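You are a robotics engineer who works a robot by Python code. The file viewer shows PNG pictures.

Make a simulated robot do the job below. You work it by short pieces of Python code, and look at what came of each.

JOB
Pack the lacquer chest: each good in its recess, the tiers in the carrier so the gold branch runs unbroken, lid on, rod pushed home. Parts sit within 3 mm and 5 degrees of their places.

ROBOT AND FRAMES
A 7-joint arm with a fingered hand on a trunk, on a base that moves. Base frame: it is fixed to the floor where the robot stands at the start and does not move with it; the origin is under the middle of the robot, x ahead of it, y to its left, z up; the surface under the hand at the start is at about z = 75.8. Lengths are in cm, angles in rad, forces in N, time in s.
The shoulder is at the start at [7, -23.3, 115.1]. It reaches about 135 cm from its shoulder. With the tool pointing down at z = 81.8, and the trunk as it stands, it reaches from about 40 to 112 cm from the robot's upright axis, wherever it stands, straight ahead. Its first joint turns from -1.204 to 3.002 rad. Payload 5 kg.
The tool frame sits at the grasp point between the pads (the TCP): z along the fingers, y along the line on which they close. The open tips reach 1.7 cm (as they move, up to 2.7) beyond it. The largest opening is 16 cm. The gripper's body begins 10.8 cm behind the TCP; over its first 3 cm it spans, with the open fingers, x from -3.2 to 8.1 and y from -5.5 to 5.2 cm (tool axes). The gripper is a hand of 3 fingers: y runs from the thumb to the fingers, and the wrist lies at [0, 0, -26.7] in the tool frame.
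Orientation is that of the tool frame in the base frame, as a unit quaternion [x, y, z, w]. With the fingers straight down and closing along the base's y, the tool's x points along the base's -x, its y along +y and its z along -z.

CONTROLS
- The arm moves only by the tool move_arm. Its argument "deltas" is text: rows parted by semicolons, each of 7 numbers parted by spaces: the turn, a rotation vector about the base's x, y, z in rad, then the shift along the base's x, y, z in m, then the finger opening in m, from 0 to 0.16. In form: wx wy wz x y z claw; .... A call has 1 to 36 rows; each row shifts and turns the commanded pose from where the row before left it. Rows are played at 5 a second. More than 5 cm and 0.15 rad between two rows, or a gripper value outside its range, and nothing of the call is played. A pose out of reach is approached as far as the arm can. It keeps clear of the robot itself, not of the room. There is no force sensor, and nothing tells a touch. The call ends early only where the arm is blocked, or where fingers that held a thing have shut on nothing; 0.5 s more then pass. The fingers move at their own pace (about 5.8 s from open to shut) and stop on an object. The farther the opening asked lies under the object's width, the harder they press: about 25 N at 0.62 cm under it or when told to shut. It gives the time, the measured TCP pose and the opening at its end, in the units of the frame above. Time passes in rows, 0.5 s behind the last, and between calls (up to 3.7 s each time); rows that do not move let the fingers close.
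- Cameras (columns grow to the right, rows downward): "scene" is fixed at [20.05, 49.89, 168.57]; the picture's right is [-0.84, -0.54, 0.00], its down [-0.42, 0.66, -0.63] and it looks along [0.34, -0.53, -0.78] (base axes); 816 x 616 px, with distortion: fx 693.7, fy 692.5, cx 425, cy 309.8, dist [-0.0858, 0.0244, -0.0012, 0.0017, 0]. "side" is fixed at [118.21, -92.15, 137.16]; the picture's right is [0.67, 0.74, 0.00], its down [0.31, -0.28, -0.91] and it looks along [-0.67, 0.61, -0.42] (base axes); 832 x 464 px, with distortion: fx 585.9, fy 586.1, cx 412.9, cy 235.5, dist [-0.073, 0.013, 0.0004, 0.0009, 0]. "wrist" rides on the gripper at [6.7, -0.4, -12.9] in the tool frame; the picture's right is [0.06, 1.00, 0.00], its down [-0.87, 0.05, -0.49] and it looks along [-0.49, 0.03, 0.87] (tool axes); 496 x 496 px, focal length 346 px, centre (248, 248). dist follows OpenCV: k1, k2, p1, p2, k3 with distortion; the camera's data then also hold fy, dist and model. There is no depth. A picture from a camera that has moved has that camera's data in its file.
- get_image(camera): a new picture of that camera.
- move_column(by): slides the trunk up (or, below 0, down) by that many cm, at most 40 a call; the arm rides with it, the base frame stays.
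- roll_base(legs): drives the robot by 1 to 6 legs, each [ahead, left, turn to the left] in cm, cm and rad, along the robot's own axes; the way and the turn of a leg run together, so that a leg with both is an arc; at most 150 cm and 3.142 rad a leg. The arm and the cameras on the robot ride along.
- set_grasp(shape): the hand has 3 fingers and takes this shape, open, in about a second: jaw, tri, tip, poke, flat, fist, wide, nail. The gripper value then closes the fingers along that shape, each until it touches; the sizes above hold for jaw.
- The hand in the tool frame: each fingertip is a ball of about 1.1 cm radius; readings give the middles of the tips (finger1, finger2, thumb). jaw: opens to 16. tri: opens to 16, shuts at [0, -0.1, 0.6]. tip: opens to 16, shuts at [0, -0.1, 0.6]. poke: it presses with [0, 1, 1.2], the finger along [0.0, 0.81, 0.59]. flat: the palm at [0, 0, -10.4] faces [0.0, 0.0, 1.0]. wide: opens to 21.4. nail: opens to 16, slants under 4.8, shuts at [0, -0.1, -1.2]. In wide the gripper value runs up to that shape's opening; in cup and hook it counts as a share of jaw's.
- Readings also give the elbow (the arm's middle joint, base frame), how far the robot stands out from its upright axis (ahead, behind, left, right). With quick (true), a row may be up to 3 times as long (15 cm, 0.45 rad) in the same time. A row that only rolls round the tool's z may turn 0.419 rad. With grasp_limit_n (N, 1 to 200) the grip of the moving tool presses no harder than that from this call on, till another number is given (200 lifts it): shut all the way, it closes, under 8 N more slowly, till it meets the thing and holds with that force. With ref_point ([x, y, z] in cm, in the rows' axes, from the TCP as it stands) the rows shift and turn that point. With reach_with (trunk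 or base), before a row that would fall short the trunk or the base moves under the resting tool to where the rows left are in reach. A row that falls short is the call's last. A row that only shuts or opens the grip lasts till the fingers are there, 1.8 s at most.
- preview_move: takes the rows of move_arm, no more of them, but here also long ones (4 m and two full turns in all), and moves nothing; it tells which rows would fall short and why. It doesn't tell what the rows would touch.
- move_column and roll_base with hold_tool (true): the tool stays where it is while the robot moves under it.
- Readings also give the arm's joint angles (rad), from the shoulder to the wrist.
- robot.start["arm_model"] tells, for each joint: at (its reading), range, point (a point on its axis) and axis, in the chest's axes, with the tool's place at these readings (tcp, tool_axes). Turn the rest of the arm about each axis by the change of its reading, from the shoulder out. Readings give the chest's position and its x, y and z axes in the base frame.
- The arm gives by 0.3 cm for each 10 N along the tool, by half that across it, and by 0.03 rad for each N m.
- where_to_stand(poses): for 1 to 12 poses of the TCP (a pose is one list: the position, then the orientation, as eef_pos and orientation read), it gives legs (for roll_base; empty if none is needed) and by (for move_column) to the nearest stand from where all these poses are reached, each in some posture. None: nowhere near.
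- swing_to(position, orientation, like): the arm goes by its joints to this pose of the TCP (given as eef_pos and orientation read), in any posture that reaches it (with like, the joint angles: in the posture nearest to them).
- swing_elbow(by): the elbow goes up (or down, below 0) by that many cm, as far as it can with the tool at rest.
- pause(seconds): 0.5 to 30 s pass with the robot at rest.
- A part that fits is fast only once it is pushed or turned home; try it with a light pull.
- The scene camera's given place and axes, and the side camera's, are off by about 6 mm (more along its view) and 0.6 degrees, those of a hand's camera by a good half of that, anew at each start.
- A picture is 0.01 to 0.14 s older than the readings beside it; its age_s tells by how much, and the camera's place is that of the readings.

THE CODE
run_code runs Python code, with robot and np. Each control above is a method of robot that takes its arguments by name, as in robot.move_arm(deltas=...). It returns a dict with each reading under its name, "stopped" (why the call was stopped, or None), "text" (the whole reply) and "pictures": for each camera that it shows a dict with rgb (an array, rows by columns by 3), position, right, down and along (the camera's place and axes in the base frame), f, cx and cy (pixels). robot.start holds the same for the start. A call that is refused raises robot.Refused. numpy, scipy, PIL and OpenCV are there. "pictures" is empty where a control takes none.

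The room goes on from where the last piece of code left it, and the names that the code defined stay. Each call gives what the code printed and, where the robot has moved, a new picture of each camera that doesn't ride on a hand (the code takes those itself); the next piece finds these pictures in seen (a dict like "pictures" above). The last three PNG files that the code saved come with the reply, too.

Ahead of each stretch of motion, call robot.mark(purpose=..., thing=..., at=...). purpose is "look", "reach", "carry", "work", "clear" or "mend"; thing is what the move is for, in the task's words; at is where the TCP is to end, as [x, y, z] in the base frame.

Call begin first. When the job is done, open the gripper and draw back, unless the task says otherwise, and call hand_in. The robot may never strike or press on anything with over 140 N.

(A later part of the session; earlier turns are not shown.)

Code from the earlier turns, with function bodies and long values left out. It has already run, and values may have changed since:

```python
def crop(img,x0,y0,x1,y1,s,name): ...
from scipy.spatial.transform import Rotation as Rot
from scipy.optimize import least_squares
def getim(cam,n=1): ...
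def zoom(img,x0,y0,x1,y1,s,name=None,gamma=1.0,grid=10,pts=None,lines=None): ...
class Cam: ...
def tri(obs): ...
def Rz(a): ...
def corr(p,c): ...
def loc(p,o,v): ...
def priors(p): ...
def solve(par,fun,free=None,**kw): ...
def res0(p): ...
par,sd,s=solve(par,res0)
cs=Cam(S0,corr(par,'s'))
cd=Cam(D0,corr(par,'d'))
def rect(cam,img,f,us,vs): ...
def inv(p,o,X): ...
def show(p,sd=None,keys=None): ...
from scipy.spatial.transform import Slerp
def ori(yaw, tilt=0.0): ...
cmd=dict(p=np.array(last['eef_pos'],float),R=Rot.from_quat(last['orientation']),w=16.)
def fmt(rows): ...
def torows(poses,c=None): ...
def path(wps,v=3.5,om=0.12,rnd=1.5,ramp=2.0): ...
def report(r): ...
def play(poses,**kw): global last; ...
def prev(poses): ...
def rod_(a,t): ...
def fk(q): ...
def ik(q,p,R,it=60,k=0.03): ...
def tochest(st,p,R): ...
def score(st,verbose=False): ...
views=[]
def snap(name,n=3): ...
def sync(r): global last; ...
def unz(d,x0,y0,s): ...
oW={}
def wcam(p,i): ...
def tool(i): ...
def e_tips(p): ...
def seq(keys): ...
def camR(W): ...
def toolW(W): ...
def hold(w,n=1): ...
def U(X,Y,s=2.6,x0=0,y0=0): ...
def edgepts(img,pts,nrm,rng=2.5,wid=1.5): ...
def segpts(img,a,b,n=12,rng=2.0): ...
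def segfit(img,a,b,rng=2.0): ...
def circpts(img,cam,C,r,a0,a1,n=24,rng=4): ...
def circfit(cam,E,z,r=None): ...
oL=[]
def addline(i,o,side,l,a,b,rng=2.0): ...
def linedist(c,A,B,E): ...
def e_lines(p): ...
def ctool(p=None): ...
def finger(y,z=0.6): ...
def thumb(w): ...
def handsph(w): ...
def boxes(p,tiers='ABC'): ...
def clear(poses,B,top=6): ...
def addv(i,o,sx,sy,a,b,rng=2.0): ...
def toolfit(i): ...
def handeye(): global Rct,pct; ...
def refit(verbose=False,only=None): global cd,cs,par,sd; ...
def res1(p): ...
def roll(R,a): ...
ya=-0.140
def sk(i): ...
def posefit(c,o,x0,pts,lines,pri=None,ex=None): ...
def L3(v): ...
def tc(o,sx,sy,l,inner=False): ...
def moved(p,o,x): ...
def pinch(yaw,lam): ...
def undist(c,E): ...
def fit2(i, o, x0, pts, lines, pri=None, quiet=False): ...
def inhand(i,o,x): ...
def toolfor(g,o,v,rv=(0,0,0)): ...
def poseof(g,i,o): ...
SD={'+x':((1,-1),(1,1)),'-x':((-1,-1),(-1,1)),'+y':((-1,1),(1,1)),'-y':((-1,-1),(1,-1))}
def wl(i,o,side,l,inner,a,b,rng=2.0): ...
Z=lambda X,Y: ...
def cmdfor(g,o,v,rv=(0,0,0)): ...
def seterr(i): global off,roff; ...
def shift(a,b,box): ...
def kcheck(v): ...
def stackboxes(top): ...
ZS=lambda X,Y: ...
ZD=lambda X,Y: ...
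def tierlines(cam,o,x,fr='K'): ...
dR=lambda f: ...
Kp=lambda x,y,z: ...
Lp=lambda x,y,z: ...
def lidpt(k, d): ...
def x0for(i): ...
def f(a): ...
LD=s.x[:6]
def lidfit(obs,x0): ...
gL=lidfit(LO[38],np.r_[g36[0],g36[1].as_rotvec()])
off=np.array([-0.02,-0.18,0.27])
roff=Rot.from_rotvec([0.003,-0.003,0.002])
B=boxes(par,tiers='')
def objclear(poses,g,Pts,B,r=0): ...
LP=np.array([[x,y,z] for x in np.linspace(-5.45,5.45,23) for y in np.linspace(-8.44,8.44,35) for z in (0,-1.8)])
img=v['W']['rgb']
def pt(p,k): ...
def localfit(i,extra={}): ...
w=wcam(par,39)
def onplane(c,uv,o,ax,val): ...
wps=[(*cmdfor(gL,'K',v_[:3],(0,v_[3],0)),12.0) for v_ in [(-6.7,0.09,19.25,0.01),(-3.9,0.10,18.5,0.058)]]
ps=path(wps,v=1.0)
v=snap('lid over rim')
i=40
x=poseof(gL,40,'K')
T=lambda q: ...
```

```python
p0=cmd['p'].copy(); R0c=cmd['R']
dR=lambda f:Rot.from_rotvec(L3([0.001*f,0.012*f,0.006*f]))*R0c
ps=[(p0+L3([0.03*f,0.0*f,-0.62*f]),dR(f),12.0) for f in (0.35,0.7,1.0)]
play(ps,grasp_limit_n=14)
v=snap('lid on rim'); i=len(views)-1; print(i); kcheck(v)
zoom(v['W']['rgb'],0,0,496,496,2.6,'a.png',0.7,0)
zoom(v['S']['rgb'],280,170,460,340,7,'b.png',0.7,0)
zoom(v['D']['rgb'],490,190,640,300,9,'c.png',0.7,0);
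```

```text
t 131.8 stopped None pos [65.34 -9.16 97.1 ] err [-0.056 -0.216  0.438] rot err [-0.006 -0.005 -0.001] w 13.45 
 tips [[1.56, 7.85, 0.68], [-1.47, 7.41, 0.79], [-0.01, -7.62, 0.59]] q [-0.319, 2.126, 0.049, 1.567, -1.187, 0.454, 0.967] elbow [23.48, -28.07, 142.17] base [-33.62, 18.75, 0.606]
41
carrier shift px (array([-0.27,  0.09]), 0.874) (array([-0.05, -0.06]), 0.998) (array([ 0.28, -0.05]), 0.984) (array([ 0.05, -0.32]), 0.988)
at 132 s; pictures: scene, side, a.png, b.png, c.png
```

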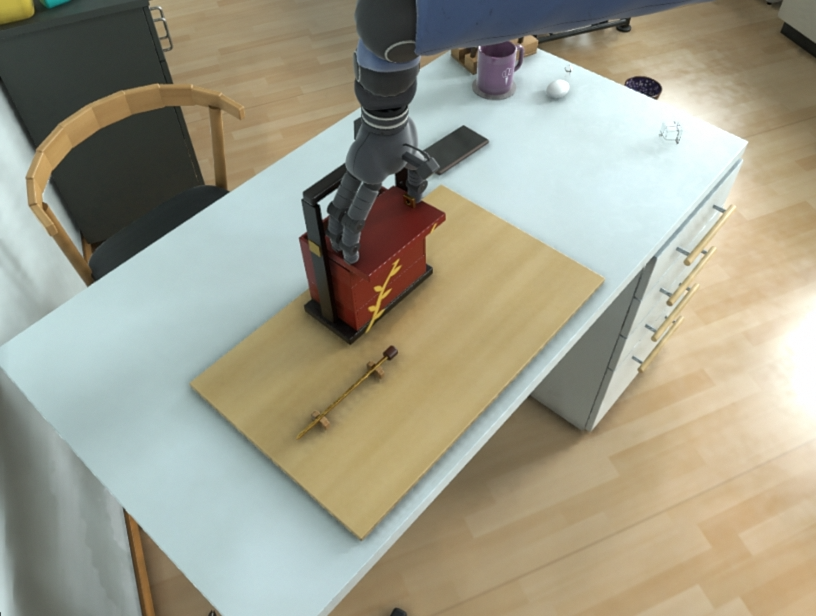

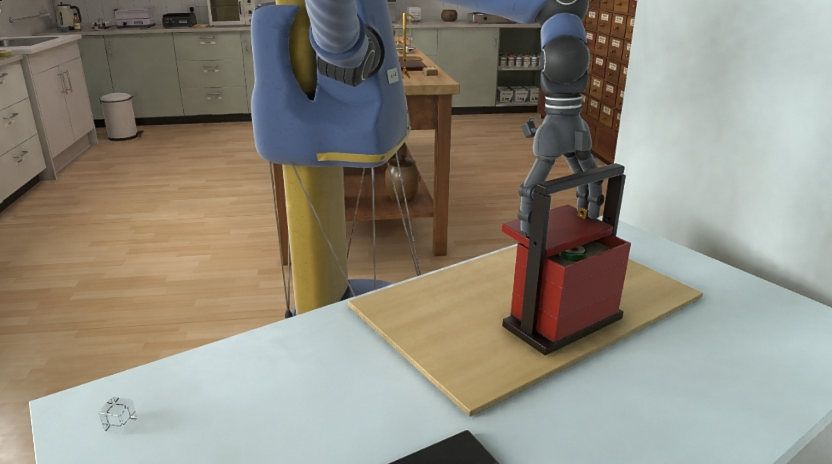

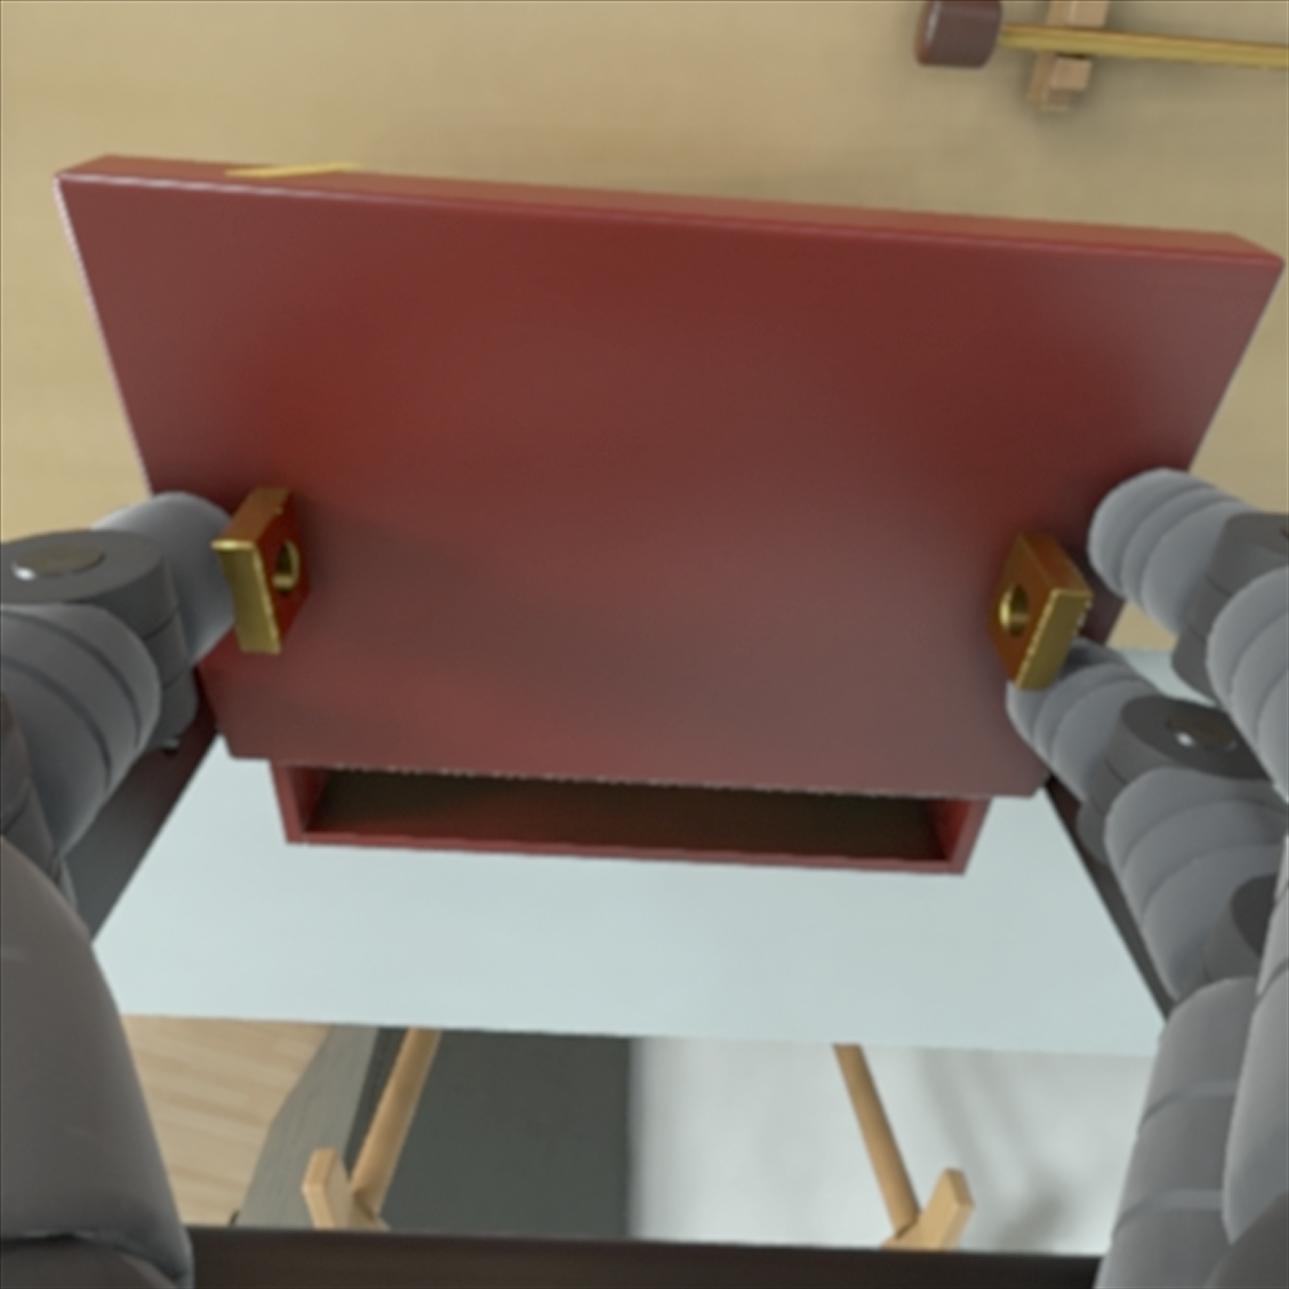

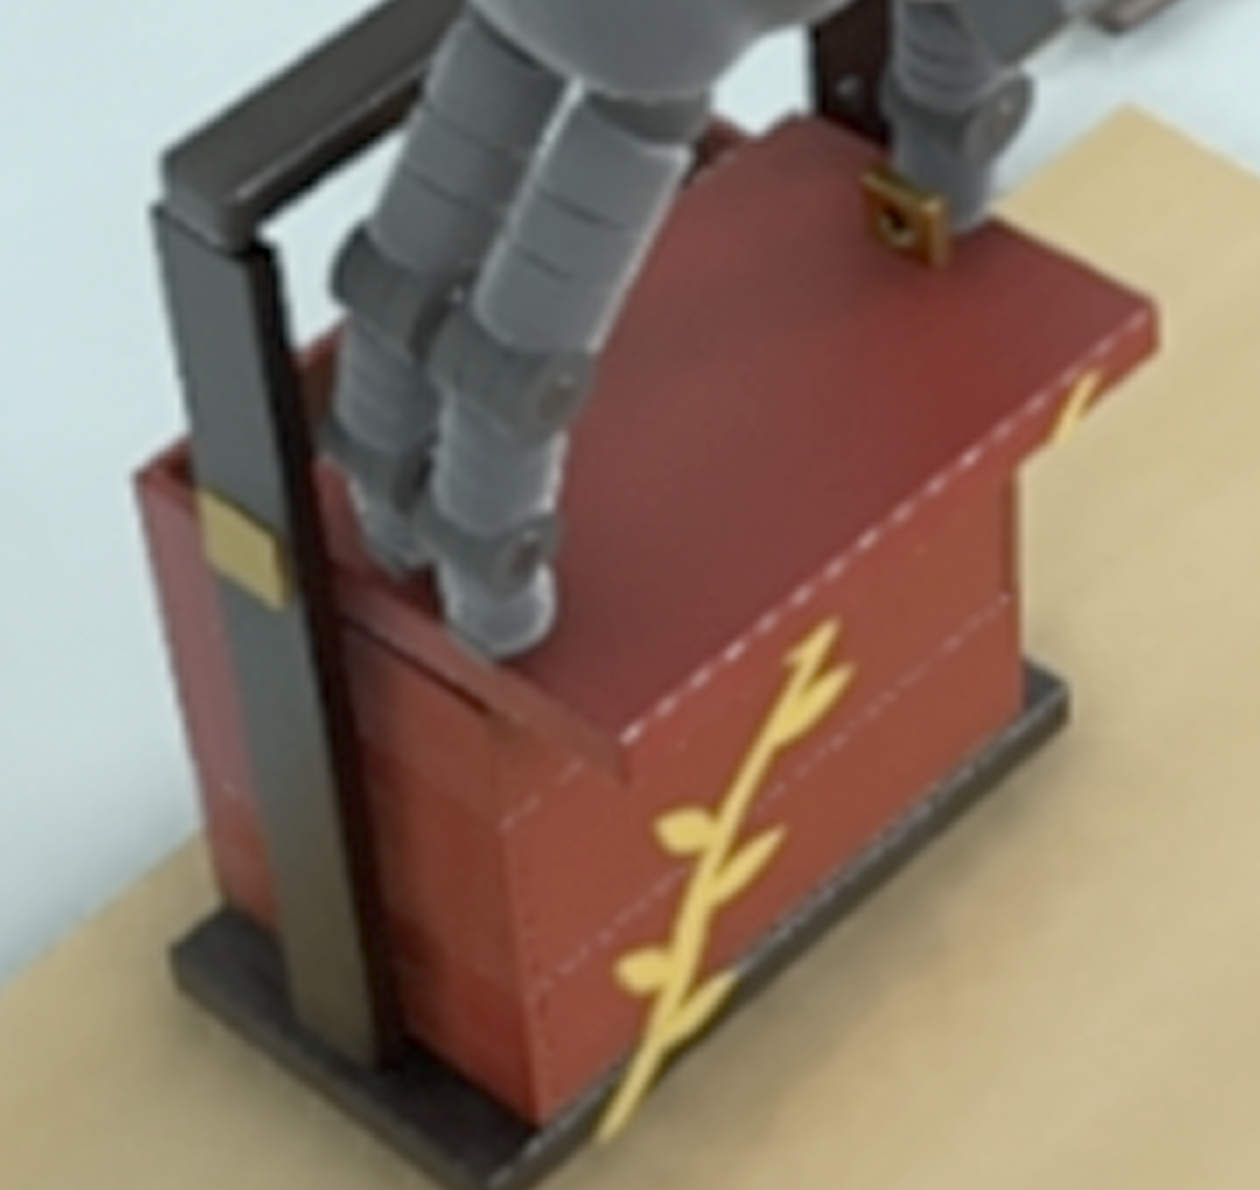

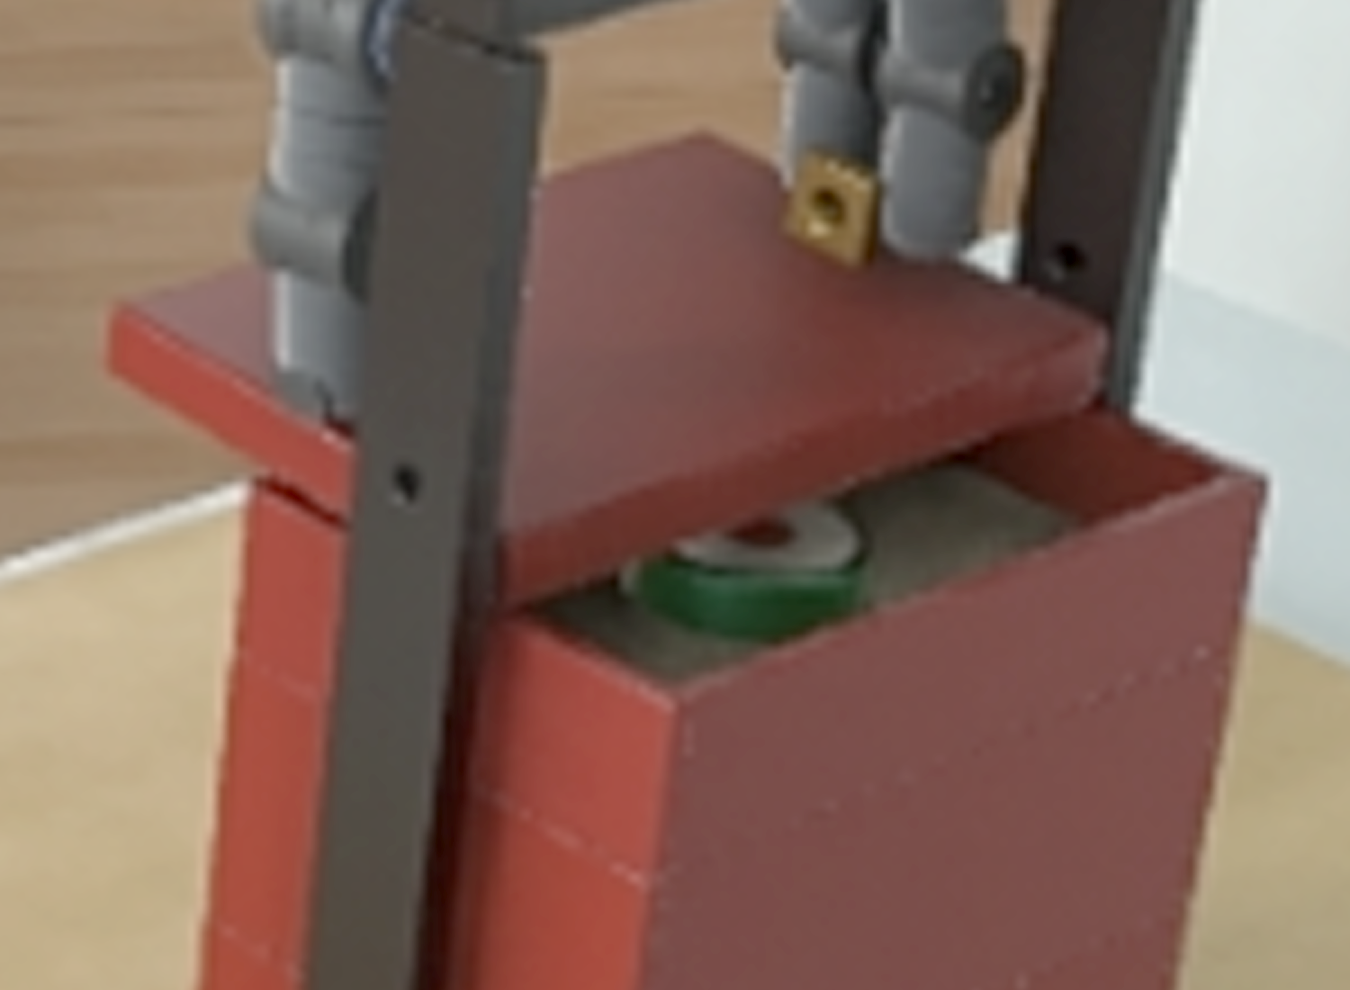

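```python
i=41
addline(i,'SC','+x','t',(298,843),(955,874)); addline(i,'SC','-y','t',(271,767),(286,836)); addline(i,'SC','+y','t',(989,803),(966,868))
addv(i,'Pi',1,-1,(215,740),(97,936)); addv(i,'Pi',1,1,(1046,794),(1162,1014))
oW[i]=unz({('SC',1,-1,'t'):(287,842),('SC',1,1,'t'):(964,875)},0,0,2.6)
localfit(41); xl=poseof(gL,41,'K'); print(xl, inv(par,'K',toolfit(41)[0]))
off=np.array([-0.04,-0.21,0.27]); roff=Rot.from_rotvec([-0.001,-0.004,0.001])
wp=9.6; tf=np.array([-1.48,wp/2+1.0,.66]); tt_=np.array([0,-wp/2-1.18,.5])
from scipy.optimize import brentq
th=brentq(lambda t:(ori(t,.15).apply(tf)[0]+1.02)-(ori(t,.15).apply(tt_)[0]+1.17),0,.4); Rp=ori(ya+th,.15); lead=ori(th,.15).apply(tf)[0]+1.02; print(th,lead,ori(th,.15).apply(tf),ori(th,.15).apply(tt_))
p0=cmd['p'].copy(); Rc=cmd['R']; Rpc=roff.inv()*Rp
rel=[(p0+L3([0,0,.1]),Rc,13.3),(p0+L3([-.03,0,.2]),Rc,13.85),(p0+L3([-.1,0,.4]),Rc,13.85)]
save=dict(cmd); cmd.update(p=rel[-1][0],w=13.85)
sl=Slerp([0,1],Rot.concatenate([Rc,Rpc]))
ps1=path([(Kp(-4.7,0.1,21.3)-off,sl(0.0),13.9,0.8),(Kp(-7.9,0.1,21.7)-off,sl(0.15),13.9,1.4),(Kp(-12.3,0.1,21.0)-off,sl(0.7),11.6,1.3),(Kp(-12.3,0.1,18.7)-off,sl(.95),10.2,1.2),(Kp(-11.9,0.1,17.9)-off,Rpc,wp,1.0)])
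cmd.update(save)
B2=dict(B); B2['lid']=(Kp(-3.95,0.1,17.5),ya,np.array([5.5,8.45,.82]))
for s_ in(-1,1): B2[f'lug{s_}']=(Kp(-3.9,0.1+s_*6.34,18.9),ya,np.array([1.05,.32,.9]))
clear([(a+off,b,c) for a,b,c in ps1[1:]],B2)
for q in ps1: print(np.round(inv(par,'K',q[0]+off),2),round(q[2],1))
```

```text
{'v41_0': 0.0653, 'v41_1': 0.0039, 'v41_2': 0.0605, 'v41_3': -0.0005, 'v41_4': 0.001, 'v41_5': 0.0007} [-0.2  0.7 -0.5  0.4  0.4 -0.2  0.8  0.4  0.2  0.2  1.1 -1.6 -0.7  0.4  1.2  0.1  0.3 -0.4  0.9  0.6]
[-3.953  0.081 18.089 -0.002  0.064  0.003] [-4.009  0.085 20.026]
0.1129576220577772 1.9182939128011582 [ 0.898  5.939 -0.431] [ 0.748 -5.933 -0.494]
13 rows [('lug-1', (0.34, 0, [0.0, -8.2, 0.5])), ('lug1', (0.39, 0, [-1.5, 8.0, 0.6])), ('lid', (0.49, 12, [-1.5, 5.8, 0.6])), ('post1', (0.52, 0, [-1.5, 8.0, 0.6])), ('bar', (1.31, 0, [-1.5, 6.8, -6.7])), ('post-1', (1.86, 0, [0.0, -8.2, 0.5]))]
[-4.21  0.13 20.33] 13.9
[-4.41  0.12 20.67] 13.9
[-5.01  0.11 21.17] 13.9
[-6.14  0.1  21.47] 13.9
[-7.48  0.1  21.6 ] 13.8
[-8.71  0.1  21.55] 13.4
[-9.86  0.1  21.39] 12.9
[-10.99   0.1   21.2 ] 12.3
[-11.9    0.1   20.86] 11.7
[-12.27   0.1   20.13] 11.1
[-12.26   0.1   19.19] 10.5
[-12.1    0.1   18.38] 9.9
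[-11.93   0.1   17.97] 9.7
[-11.9   0.1  17.9] 9.6
at 132 s; pictures: none, as the robot has not moved
```

```python
robot.mark(purpose='clear',thing='lid',at=[float(a) for a in ps1[3][0]])
play(rel+ps1[:4],grasp_limit_n=14)
robot.mark(purpose='reach',thing='lid',at=[float(a) for a in ps1[-1][0]])
play(ps1[4:],grasp_limit_n=14)
v=snap('behind lid'); i=len(views)-1; print(i); kcheck(v)
zoom(v['W']['rgb'],0,0,496,496,2.6,'a.png',0.7,0)
zoom(v['S']['rgb'],280,170,460,340,7,'b.png',0.7,0)
zoom(v['D']['rgb'],490,190,640,300,9,'c.png',0.7,0);
```

```text
t 133.6 stopped None pos [63.33 -8.73 98.6 ] err [-0.02  -0.044  0.334] rot err [-0.001 -0.005  0.002] w 13.85 
 tips [[1.48, 8.07, 0.73], [-1.46, 7.99, 0.66], [-0.01, -8.2, 0.41]] q [-0.25, 2.119, 0.031, 1.621, -1.213, 0.443, 0.979] elbow [21.9, -29.08, 142.65] base [-33.62, 18.75, 0.606]
t 136.0 stopped None pos [57.63 -8.11 94.99] err [-0.02  -0.225  0.295] rot err [-0.001 -0.    -0.004] w 9.64 
 tips [[1.53, 5.79, 0.63], [-1.56, 5.67, 0.55], [-0.06, -5.99, 0.38]] q [-0.079, 2.039, -0.066, 1.836, -1.208, 0.281, 0.995] elbow [18.79, -33.7, 140.16] base [-33.62, 18.75, 0.606]
42
carrier shift px (array([-0.02, -0.04]), 0.987) (array([-0.02, -0.08]), 0.999) (array([ 0.25, -0.04]), 0.984) (array([ 0.08, -0.35]), 0.988)
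at 136 s; pictures: scene, side, a.png, b.png, c.png
```

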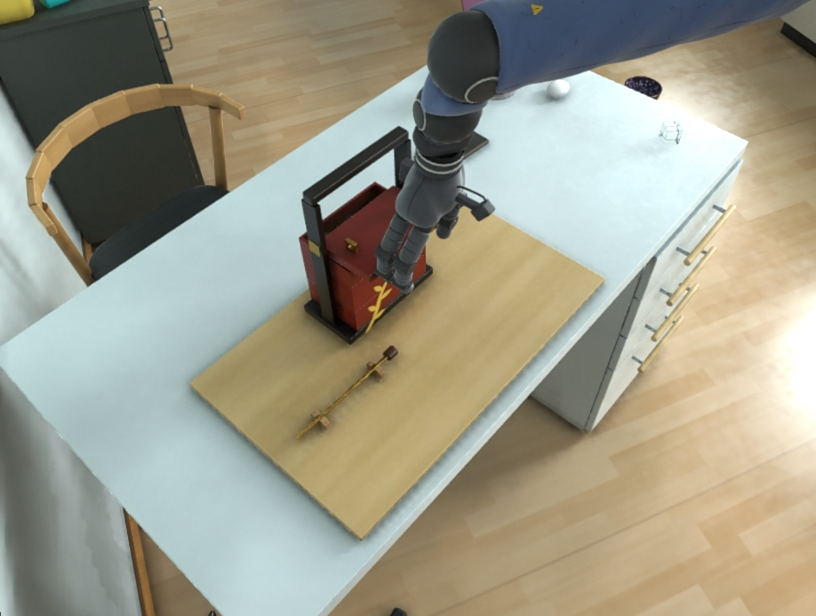

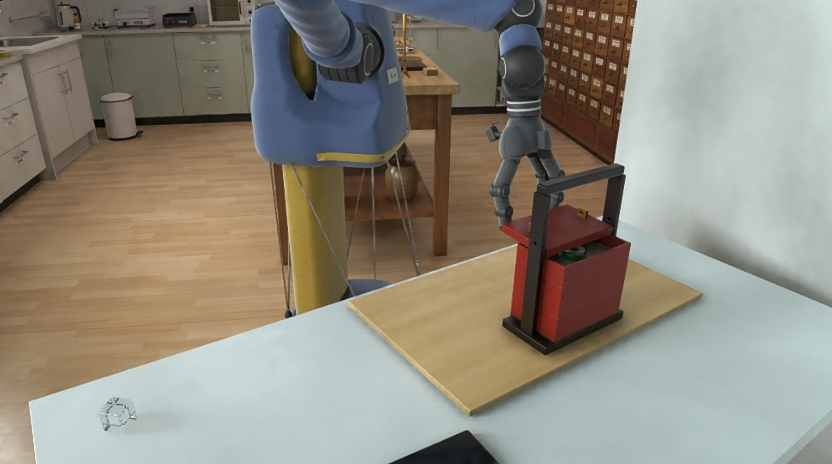

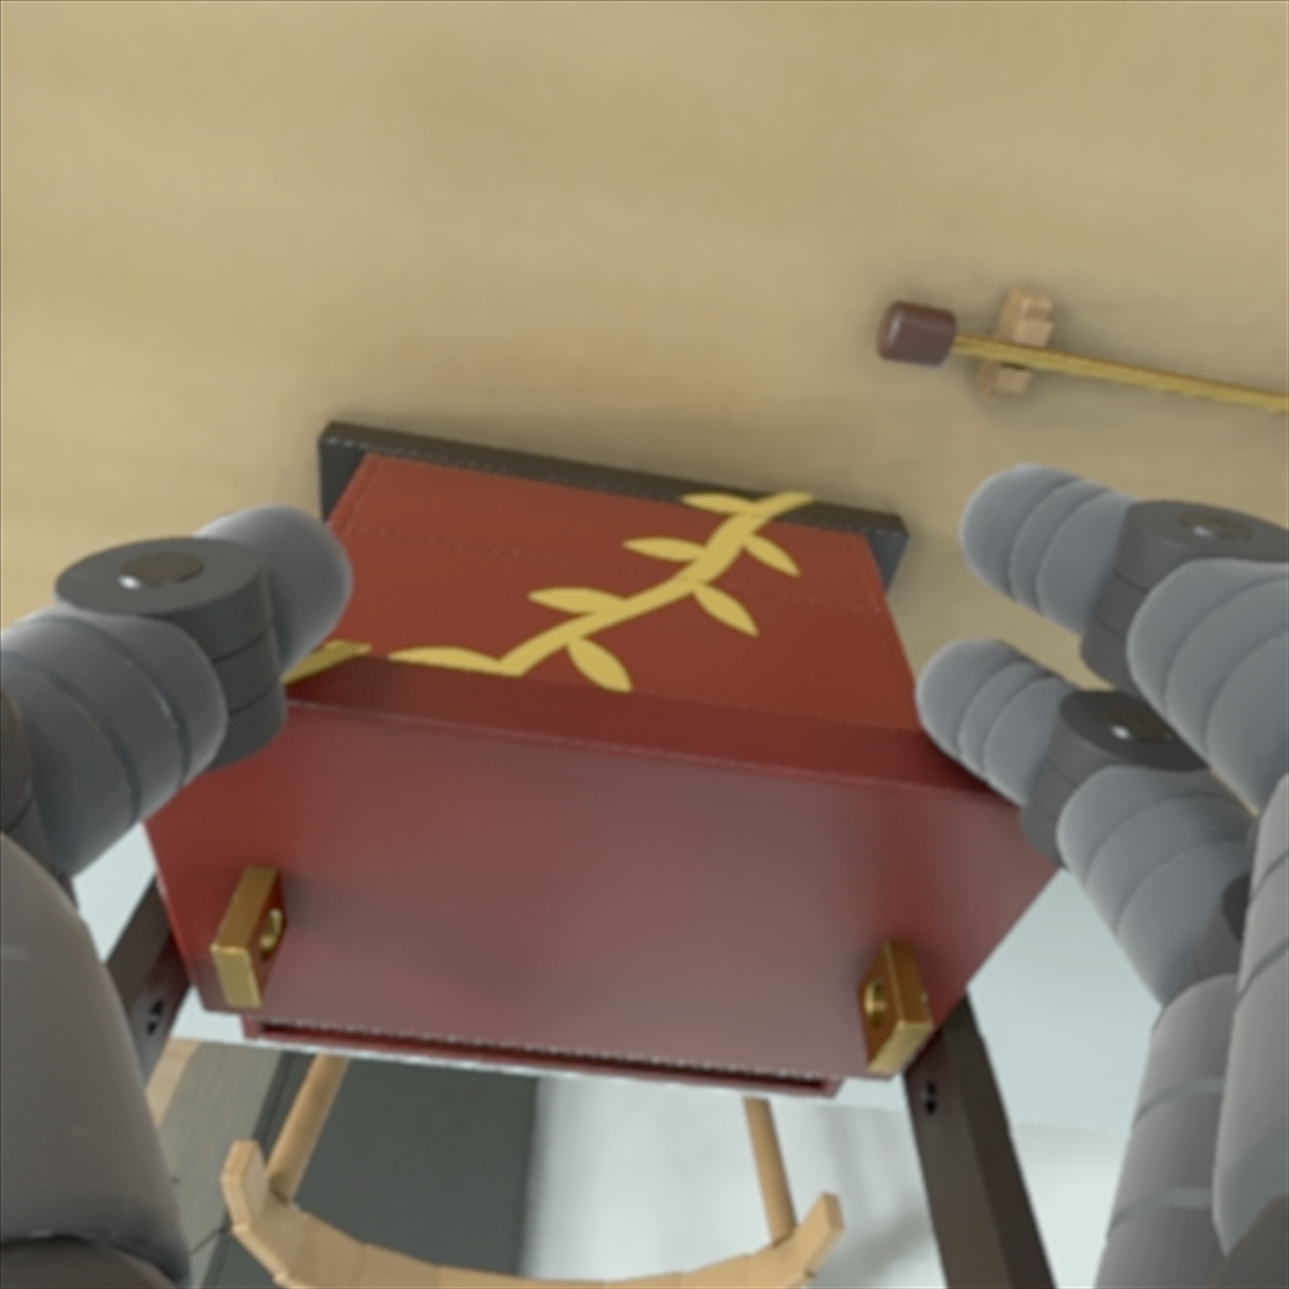

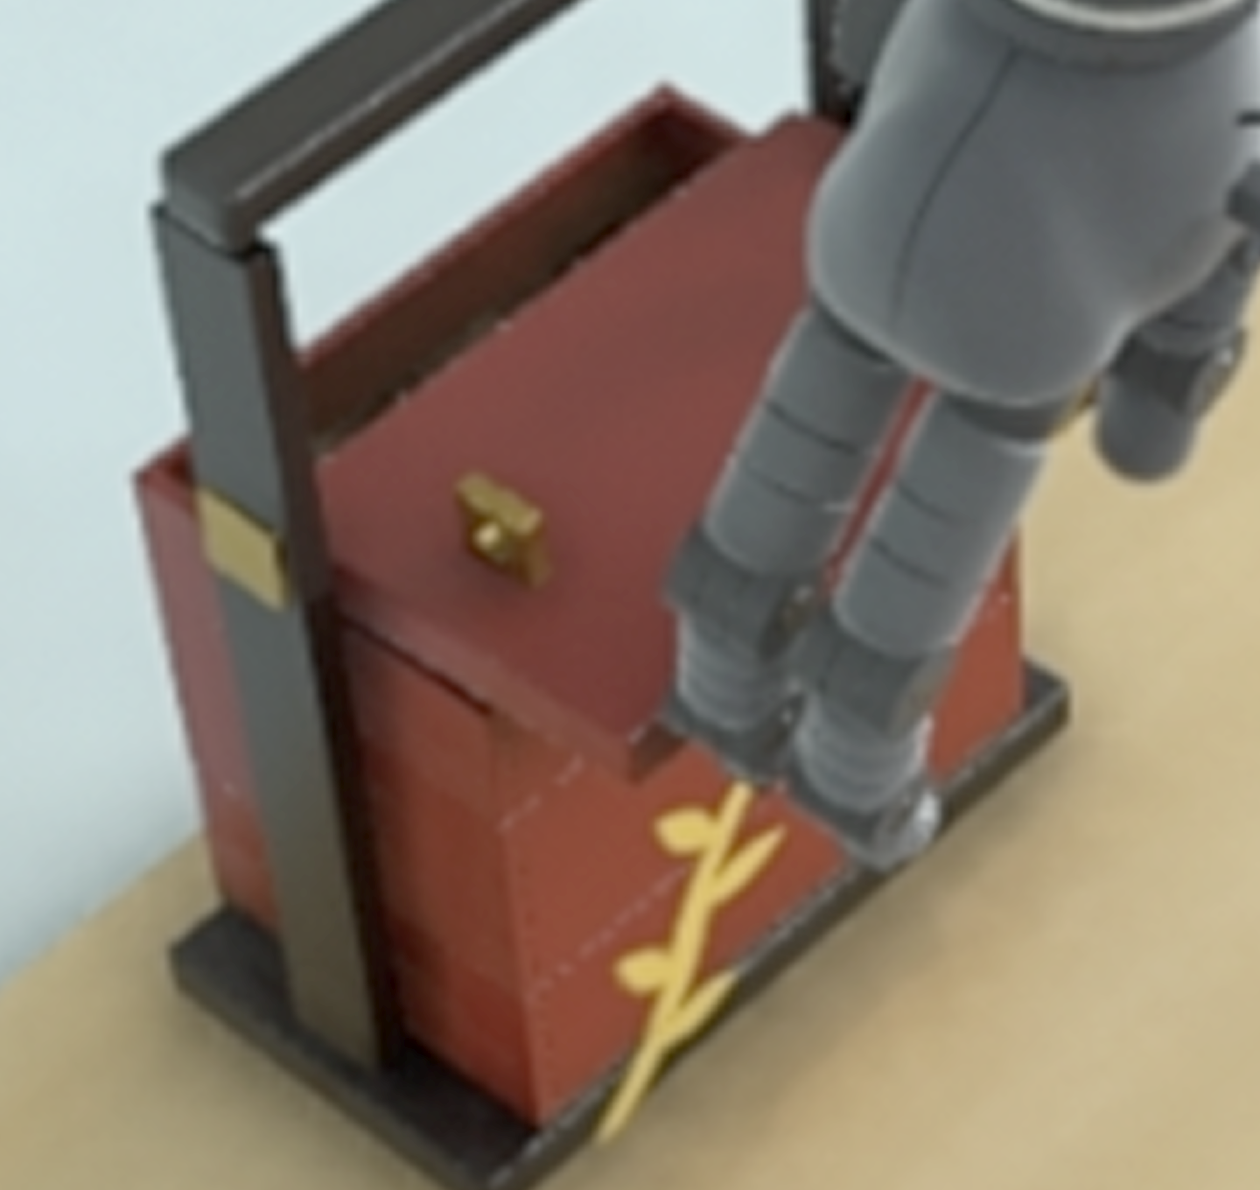

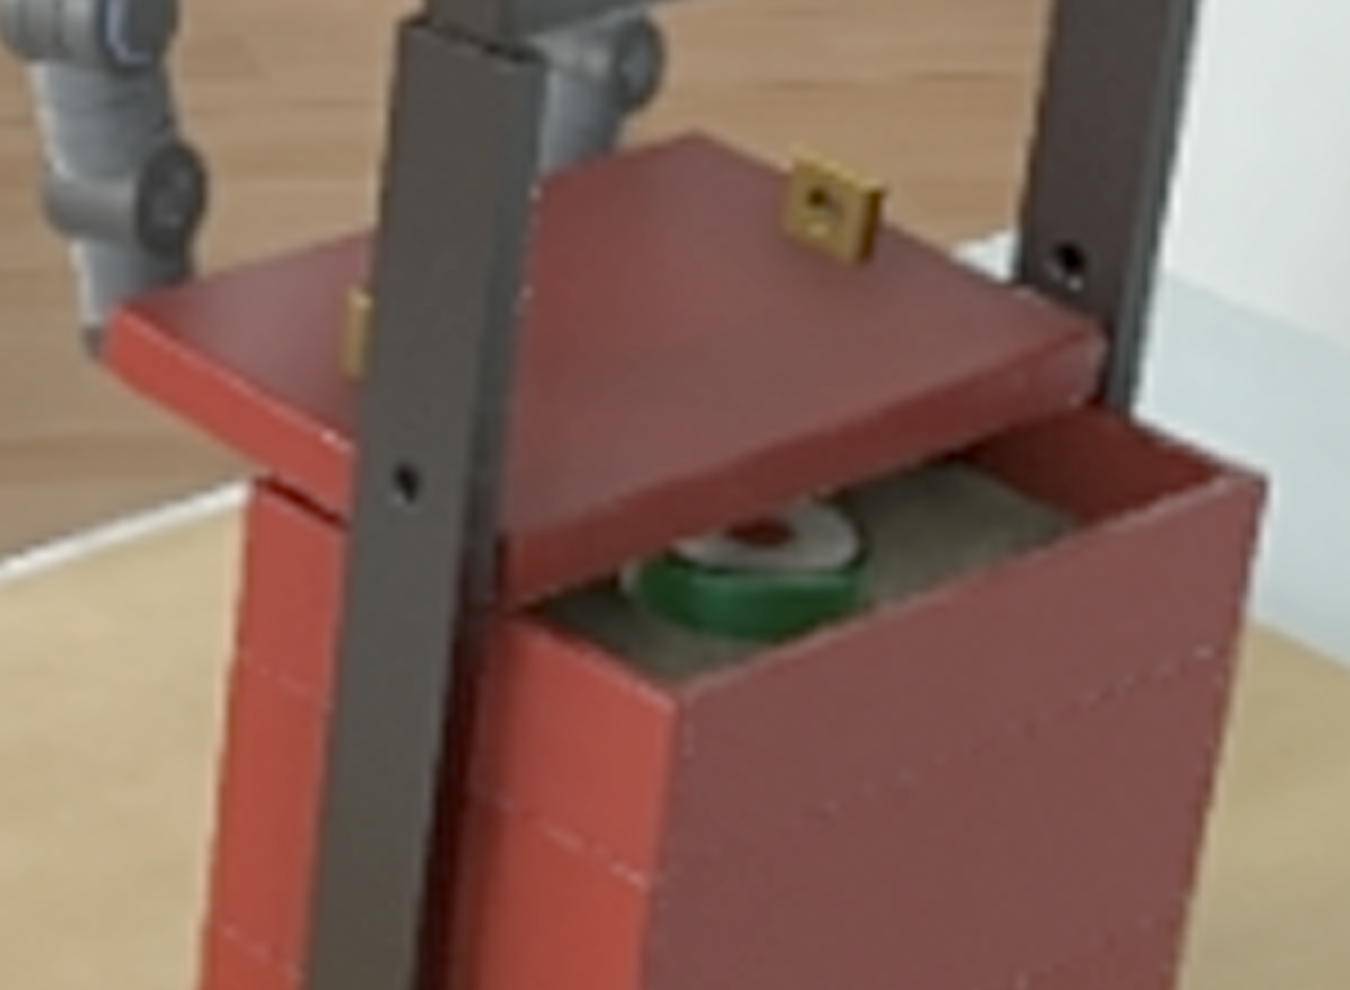

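```python
i=42
oW[i]=unz({('SC',1,-1,'t'):(243,1037),('SC',1,1,'t'):(835,1097),('K',-1,-1,'b'):(330,421),('K',-1,-1,'t'):(317,441),('K',-1,1,'b'):(902,516),('K',-1,1,'t'):(910,536)},0,0,2.6)
addv(i,'Pi',1,1,(906,1090),(945,1280)); addv(i,'Po',-1,1,(970,995),(1052,1280)); addv(i,'Po',-1,-1,(155,878),(108,955))
localfit(i)
def lidpose(i,x0,P,Ls,D={}):
    img=views[i]['W']['rgb']
    pts=[('w',lidpt(k,LD),U(*u)) for k,u in P.items()]+[('d',lidpt(k,LD),U(*u,9,490,190)) for k,u in D.items()]
    lines=[('w',lidpt(('c',*SD[s][0],l),LD),lidpt(('c',*SD[s][1],l),LD),segfit(img,U(*a),U(*b))) for s,l,a,b in Ls]
    return fit2(i,'K',x0,pts,lines,quiet=True)
x=lidpose(i,xl,{('c',1,-1,'t'):(203,1010),('c',1,1,'t'):(889,1079),('l',-1,-1,1,'t'):(210,945),('l',-1,-1,-1,'t'):(245,949),('l',1,-1,1,'t'):(228,1004),('l',1,-1,-1,'t'):(261,1008),('l',-1,1,-1,'t'):(897,1019),('l',-1,1,1,'t'):(934,1023),('l',1,1,-1,'t'):(866,1071),('l',1,1,1,'t'):(899,1075)},[('-x','t',(500,731),(900,786)),('+y','t',(1052,876),(972,980))],{('c',-1,-1,'t'):(107,311),('c',-1,1,'t'):(695,131),('c',1,1,'t'):(1108,333)})
print(x)
P,R=toolfit(i); print(inv(par,'K',P),inv(par,'K',P+R.apply(tf))+[1.02,0,0],inv(par,'K',P+R.apply(tt_))+[1.17,0,0])
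seterr(i); print(off,roff.as_rotvec())
xend=par['SC_x']-par['W']/2-lead
robot.mark(purpose='work',thing='lid',at=[float(a) for a in Kp(xend,0.1,17.75)])
c0=inv(par,'K',P); Rq=roff.inv()*Rp
xs=np.r_[c0[0]+np.cumsum([.25,.3,.35,.45,.5,.5,.5,.5,.4,.25])]; xs=c0[0]+(xs-c0[0])*(xend-0.5-c0[0])/(xs[-1]-c0[0])
ps=[(Kp(a,c0[1],c0[2]-0.22*np.clip((a+11.3)/4,0,1))-off,Rq,wp) for a in xs]
print(xend,xs)
if abs(x[1]-0.1)<0.2 and abs(x[5])<0.02:
    play(ps)
    v=snap('lid nearly home'); i=len(views)-1; print(i); kcheck(v)
    zoom(v['W']['rgb'],0,0,496,496,2.6,'a.png',0.7,0)
    zoom(v['S']['rgb'],280,170,460,340,7,'b.png',0.7,0)
    zoom(v['D']['rgb'],490,190,640,300,9,'c.png',0.7,0);
```

```text
{'v42_0': 0.0486, 'v42_1': -0.0318, 'v42_2': 0.0841, 'v42_3': 0.0006, 'v42_4': 0.0004, 'v42_5': 0.0004} [ 1.1  0.2 -0.8  1.1  0.4 -0.3  0.5 -1.8 -0.5 -0.3 -0.  -0.3 -0.3  0.1 -1.   0.5  0.2  0.1  1.  -0.5  0.6  0.5  0.4  0.4]
[-4.005  0.033 18.153 -0.002  0.059  0.01 ]
[-11.799   0.12   17.934] [-9.868  6.056 17.489] [-9.899 -5.816 17.442]
[ 0.063 -0.204  0.304] [-0.001  0.003 -0.001]
-7.285842652690396 [-11.548 -11.247 -10.896 -10.444  -9.943  -9.441  -8.94   -8.438  -8.037  -7.786]
t 138.3 stopped None pos [61.63 -8.7  94.77] err [ 0.006 -0.257  0.268] rot err [-0.003 -0.003 -0.004] w 9.58 
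 tips [[1.53, 5.79, 0.63], [-1.47, 5.86, 0.57], [-0.06, -5.99, 0.38]] q [-0.182, 2.056, -0.017, 1.737, -1.173, 0.3, 0.949] elbow [20.57, -32.45, 140.27] base [-33.62, 18.75, 0.606]
43
carrier shift px (array([-0.06, -0.23]), 0.934) (array([ 0.01, -0.06]), 0.999) (array([ 0.25, -0.03]), 0.984) (array([ 0.06, -0.32]), 0.988)
at 138 s; pictures: scene, side, a.png, b.png, c.png
```

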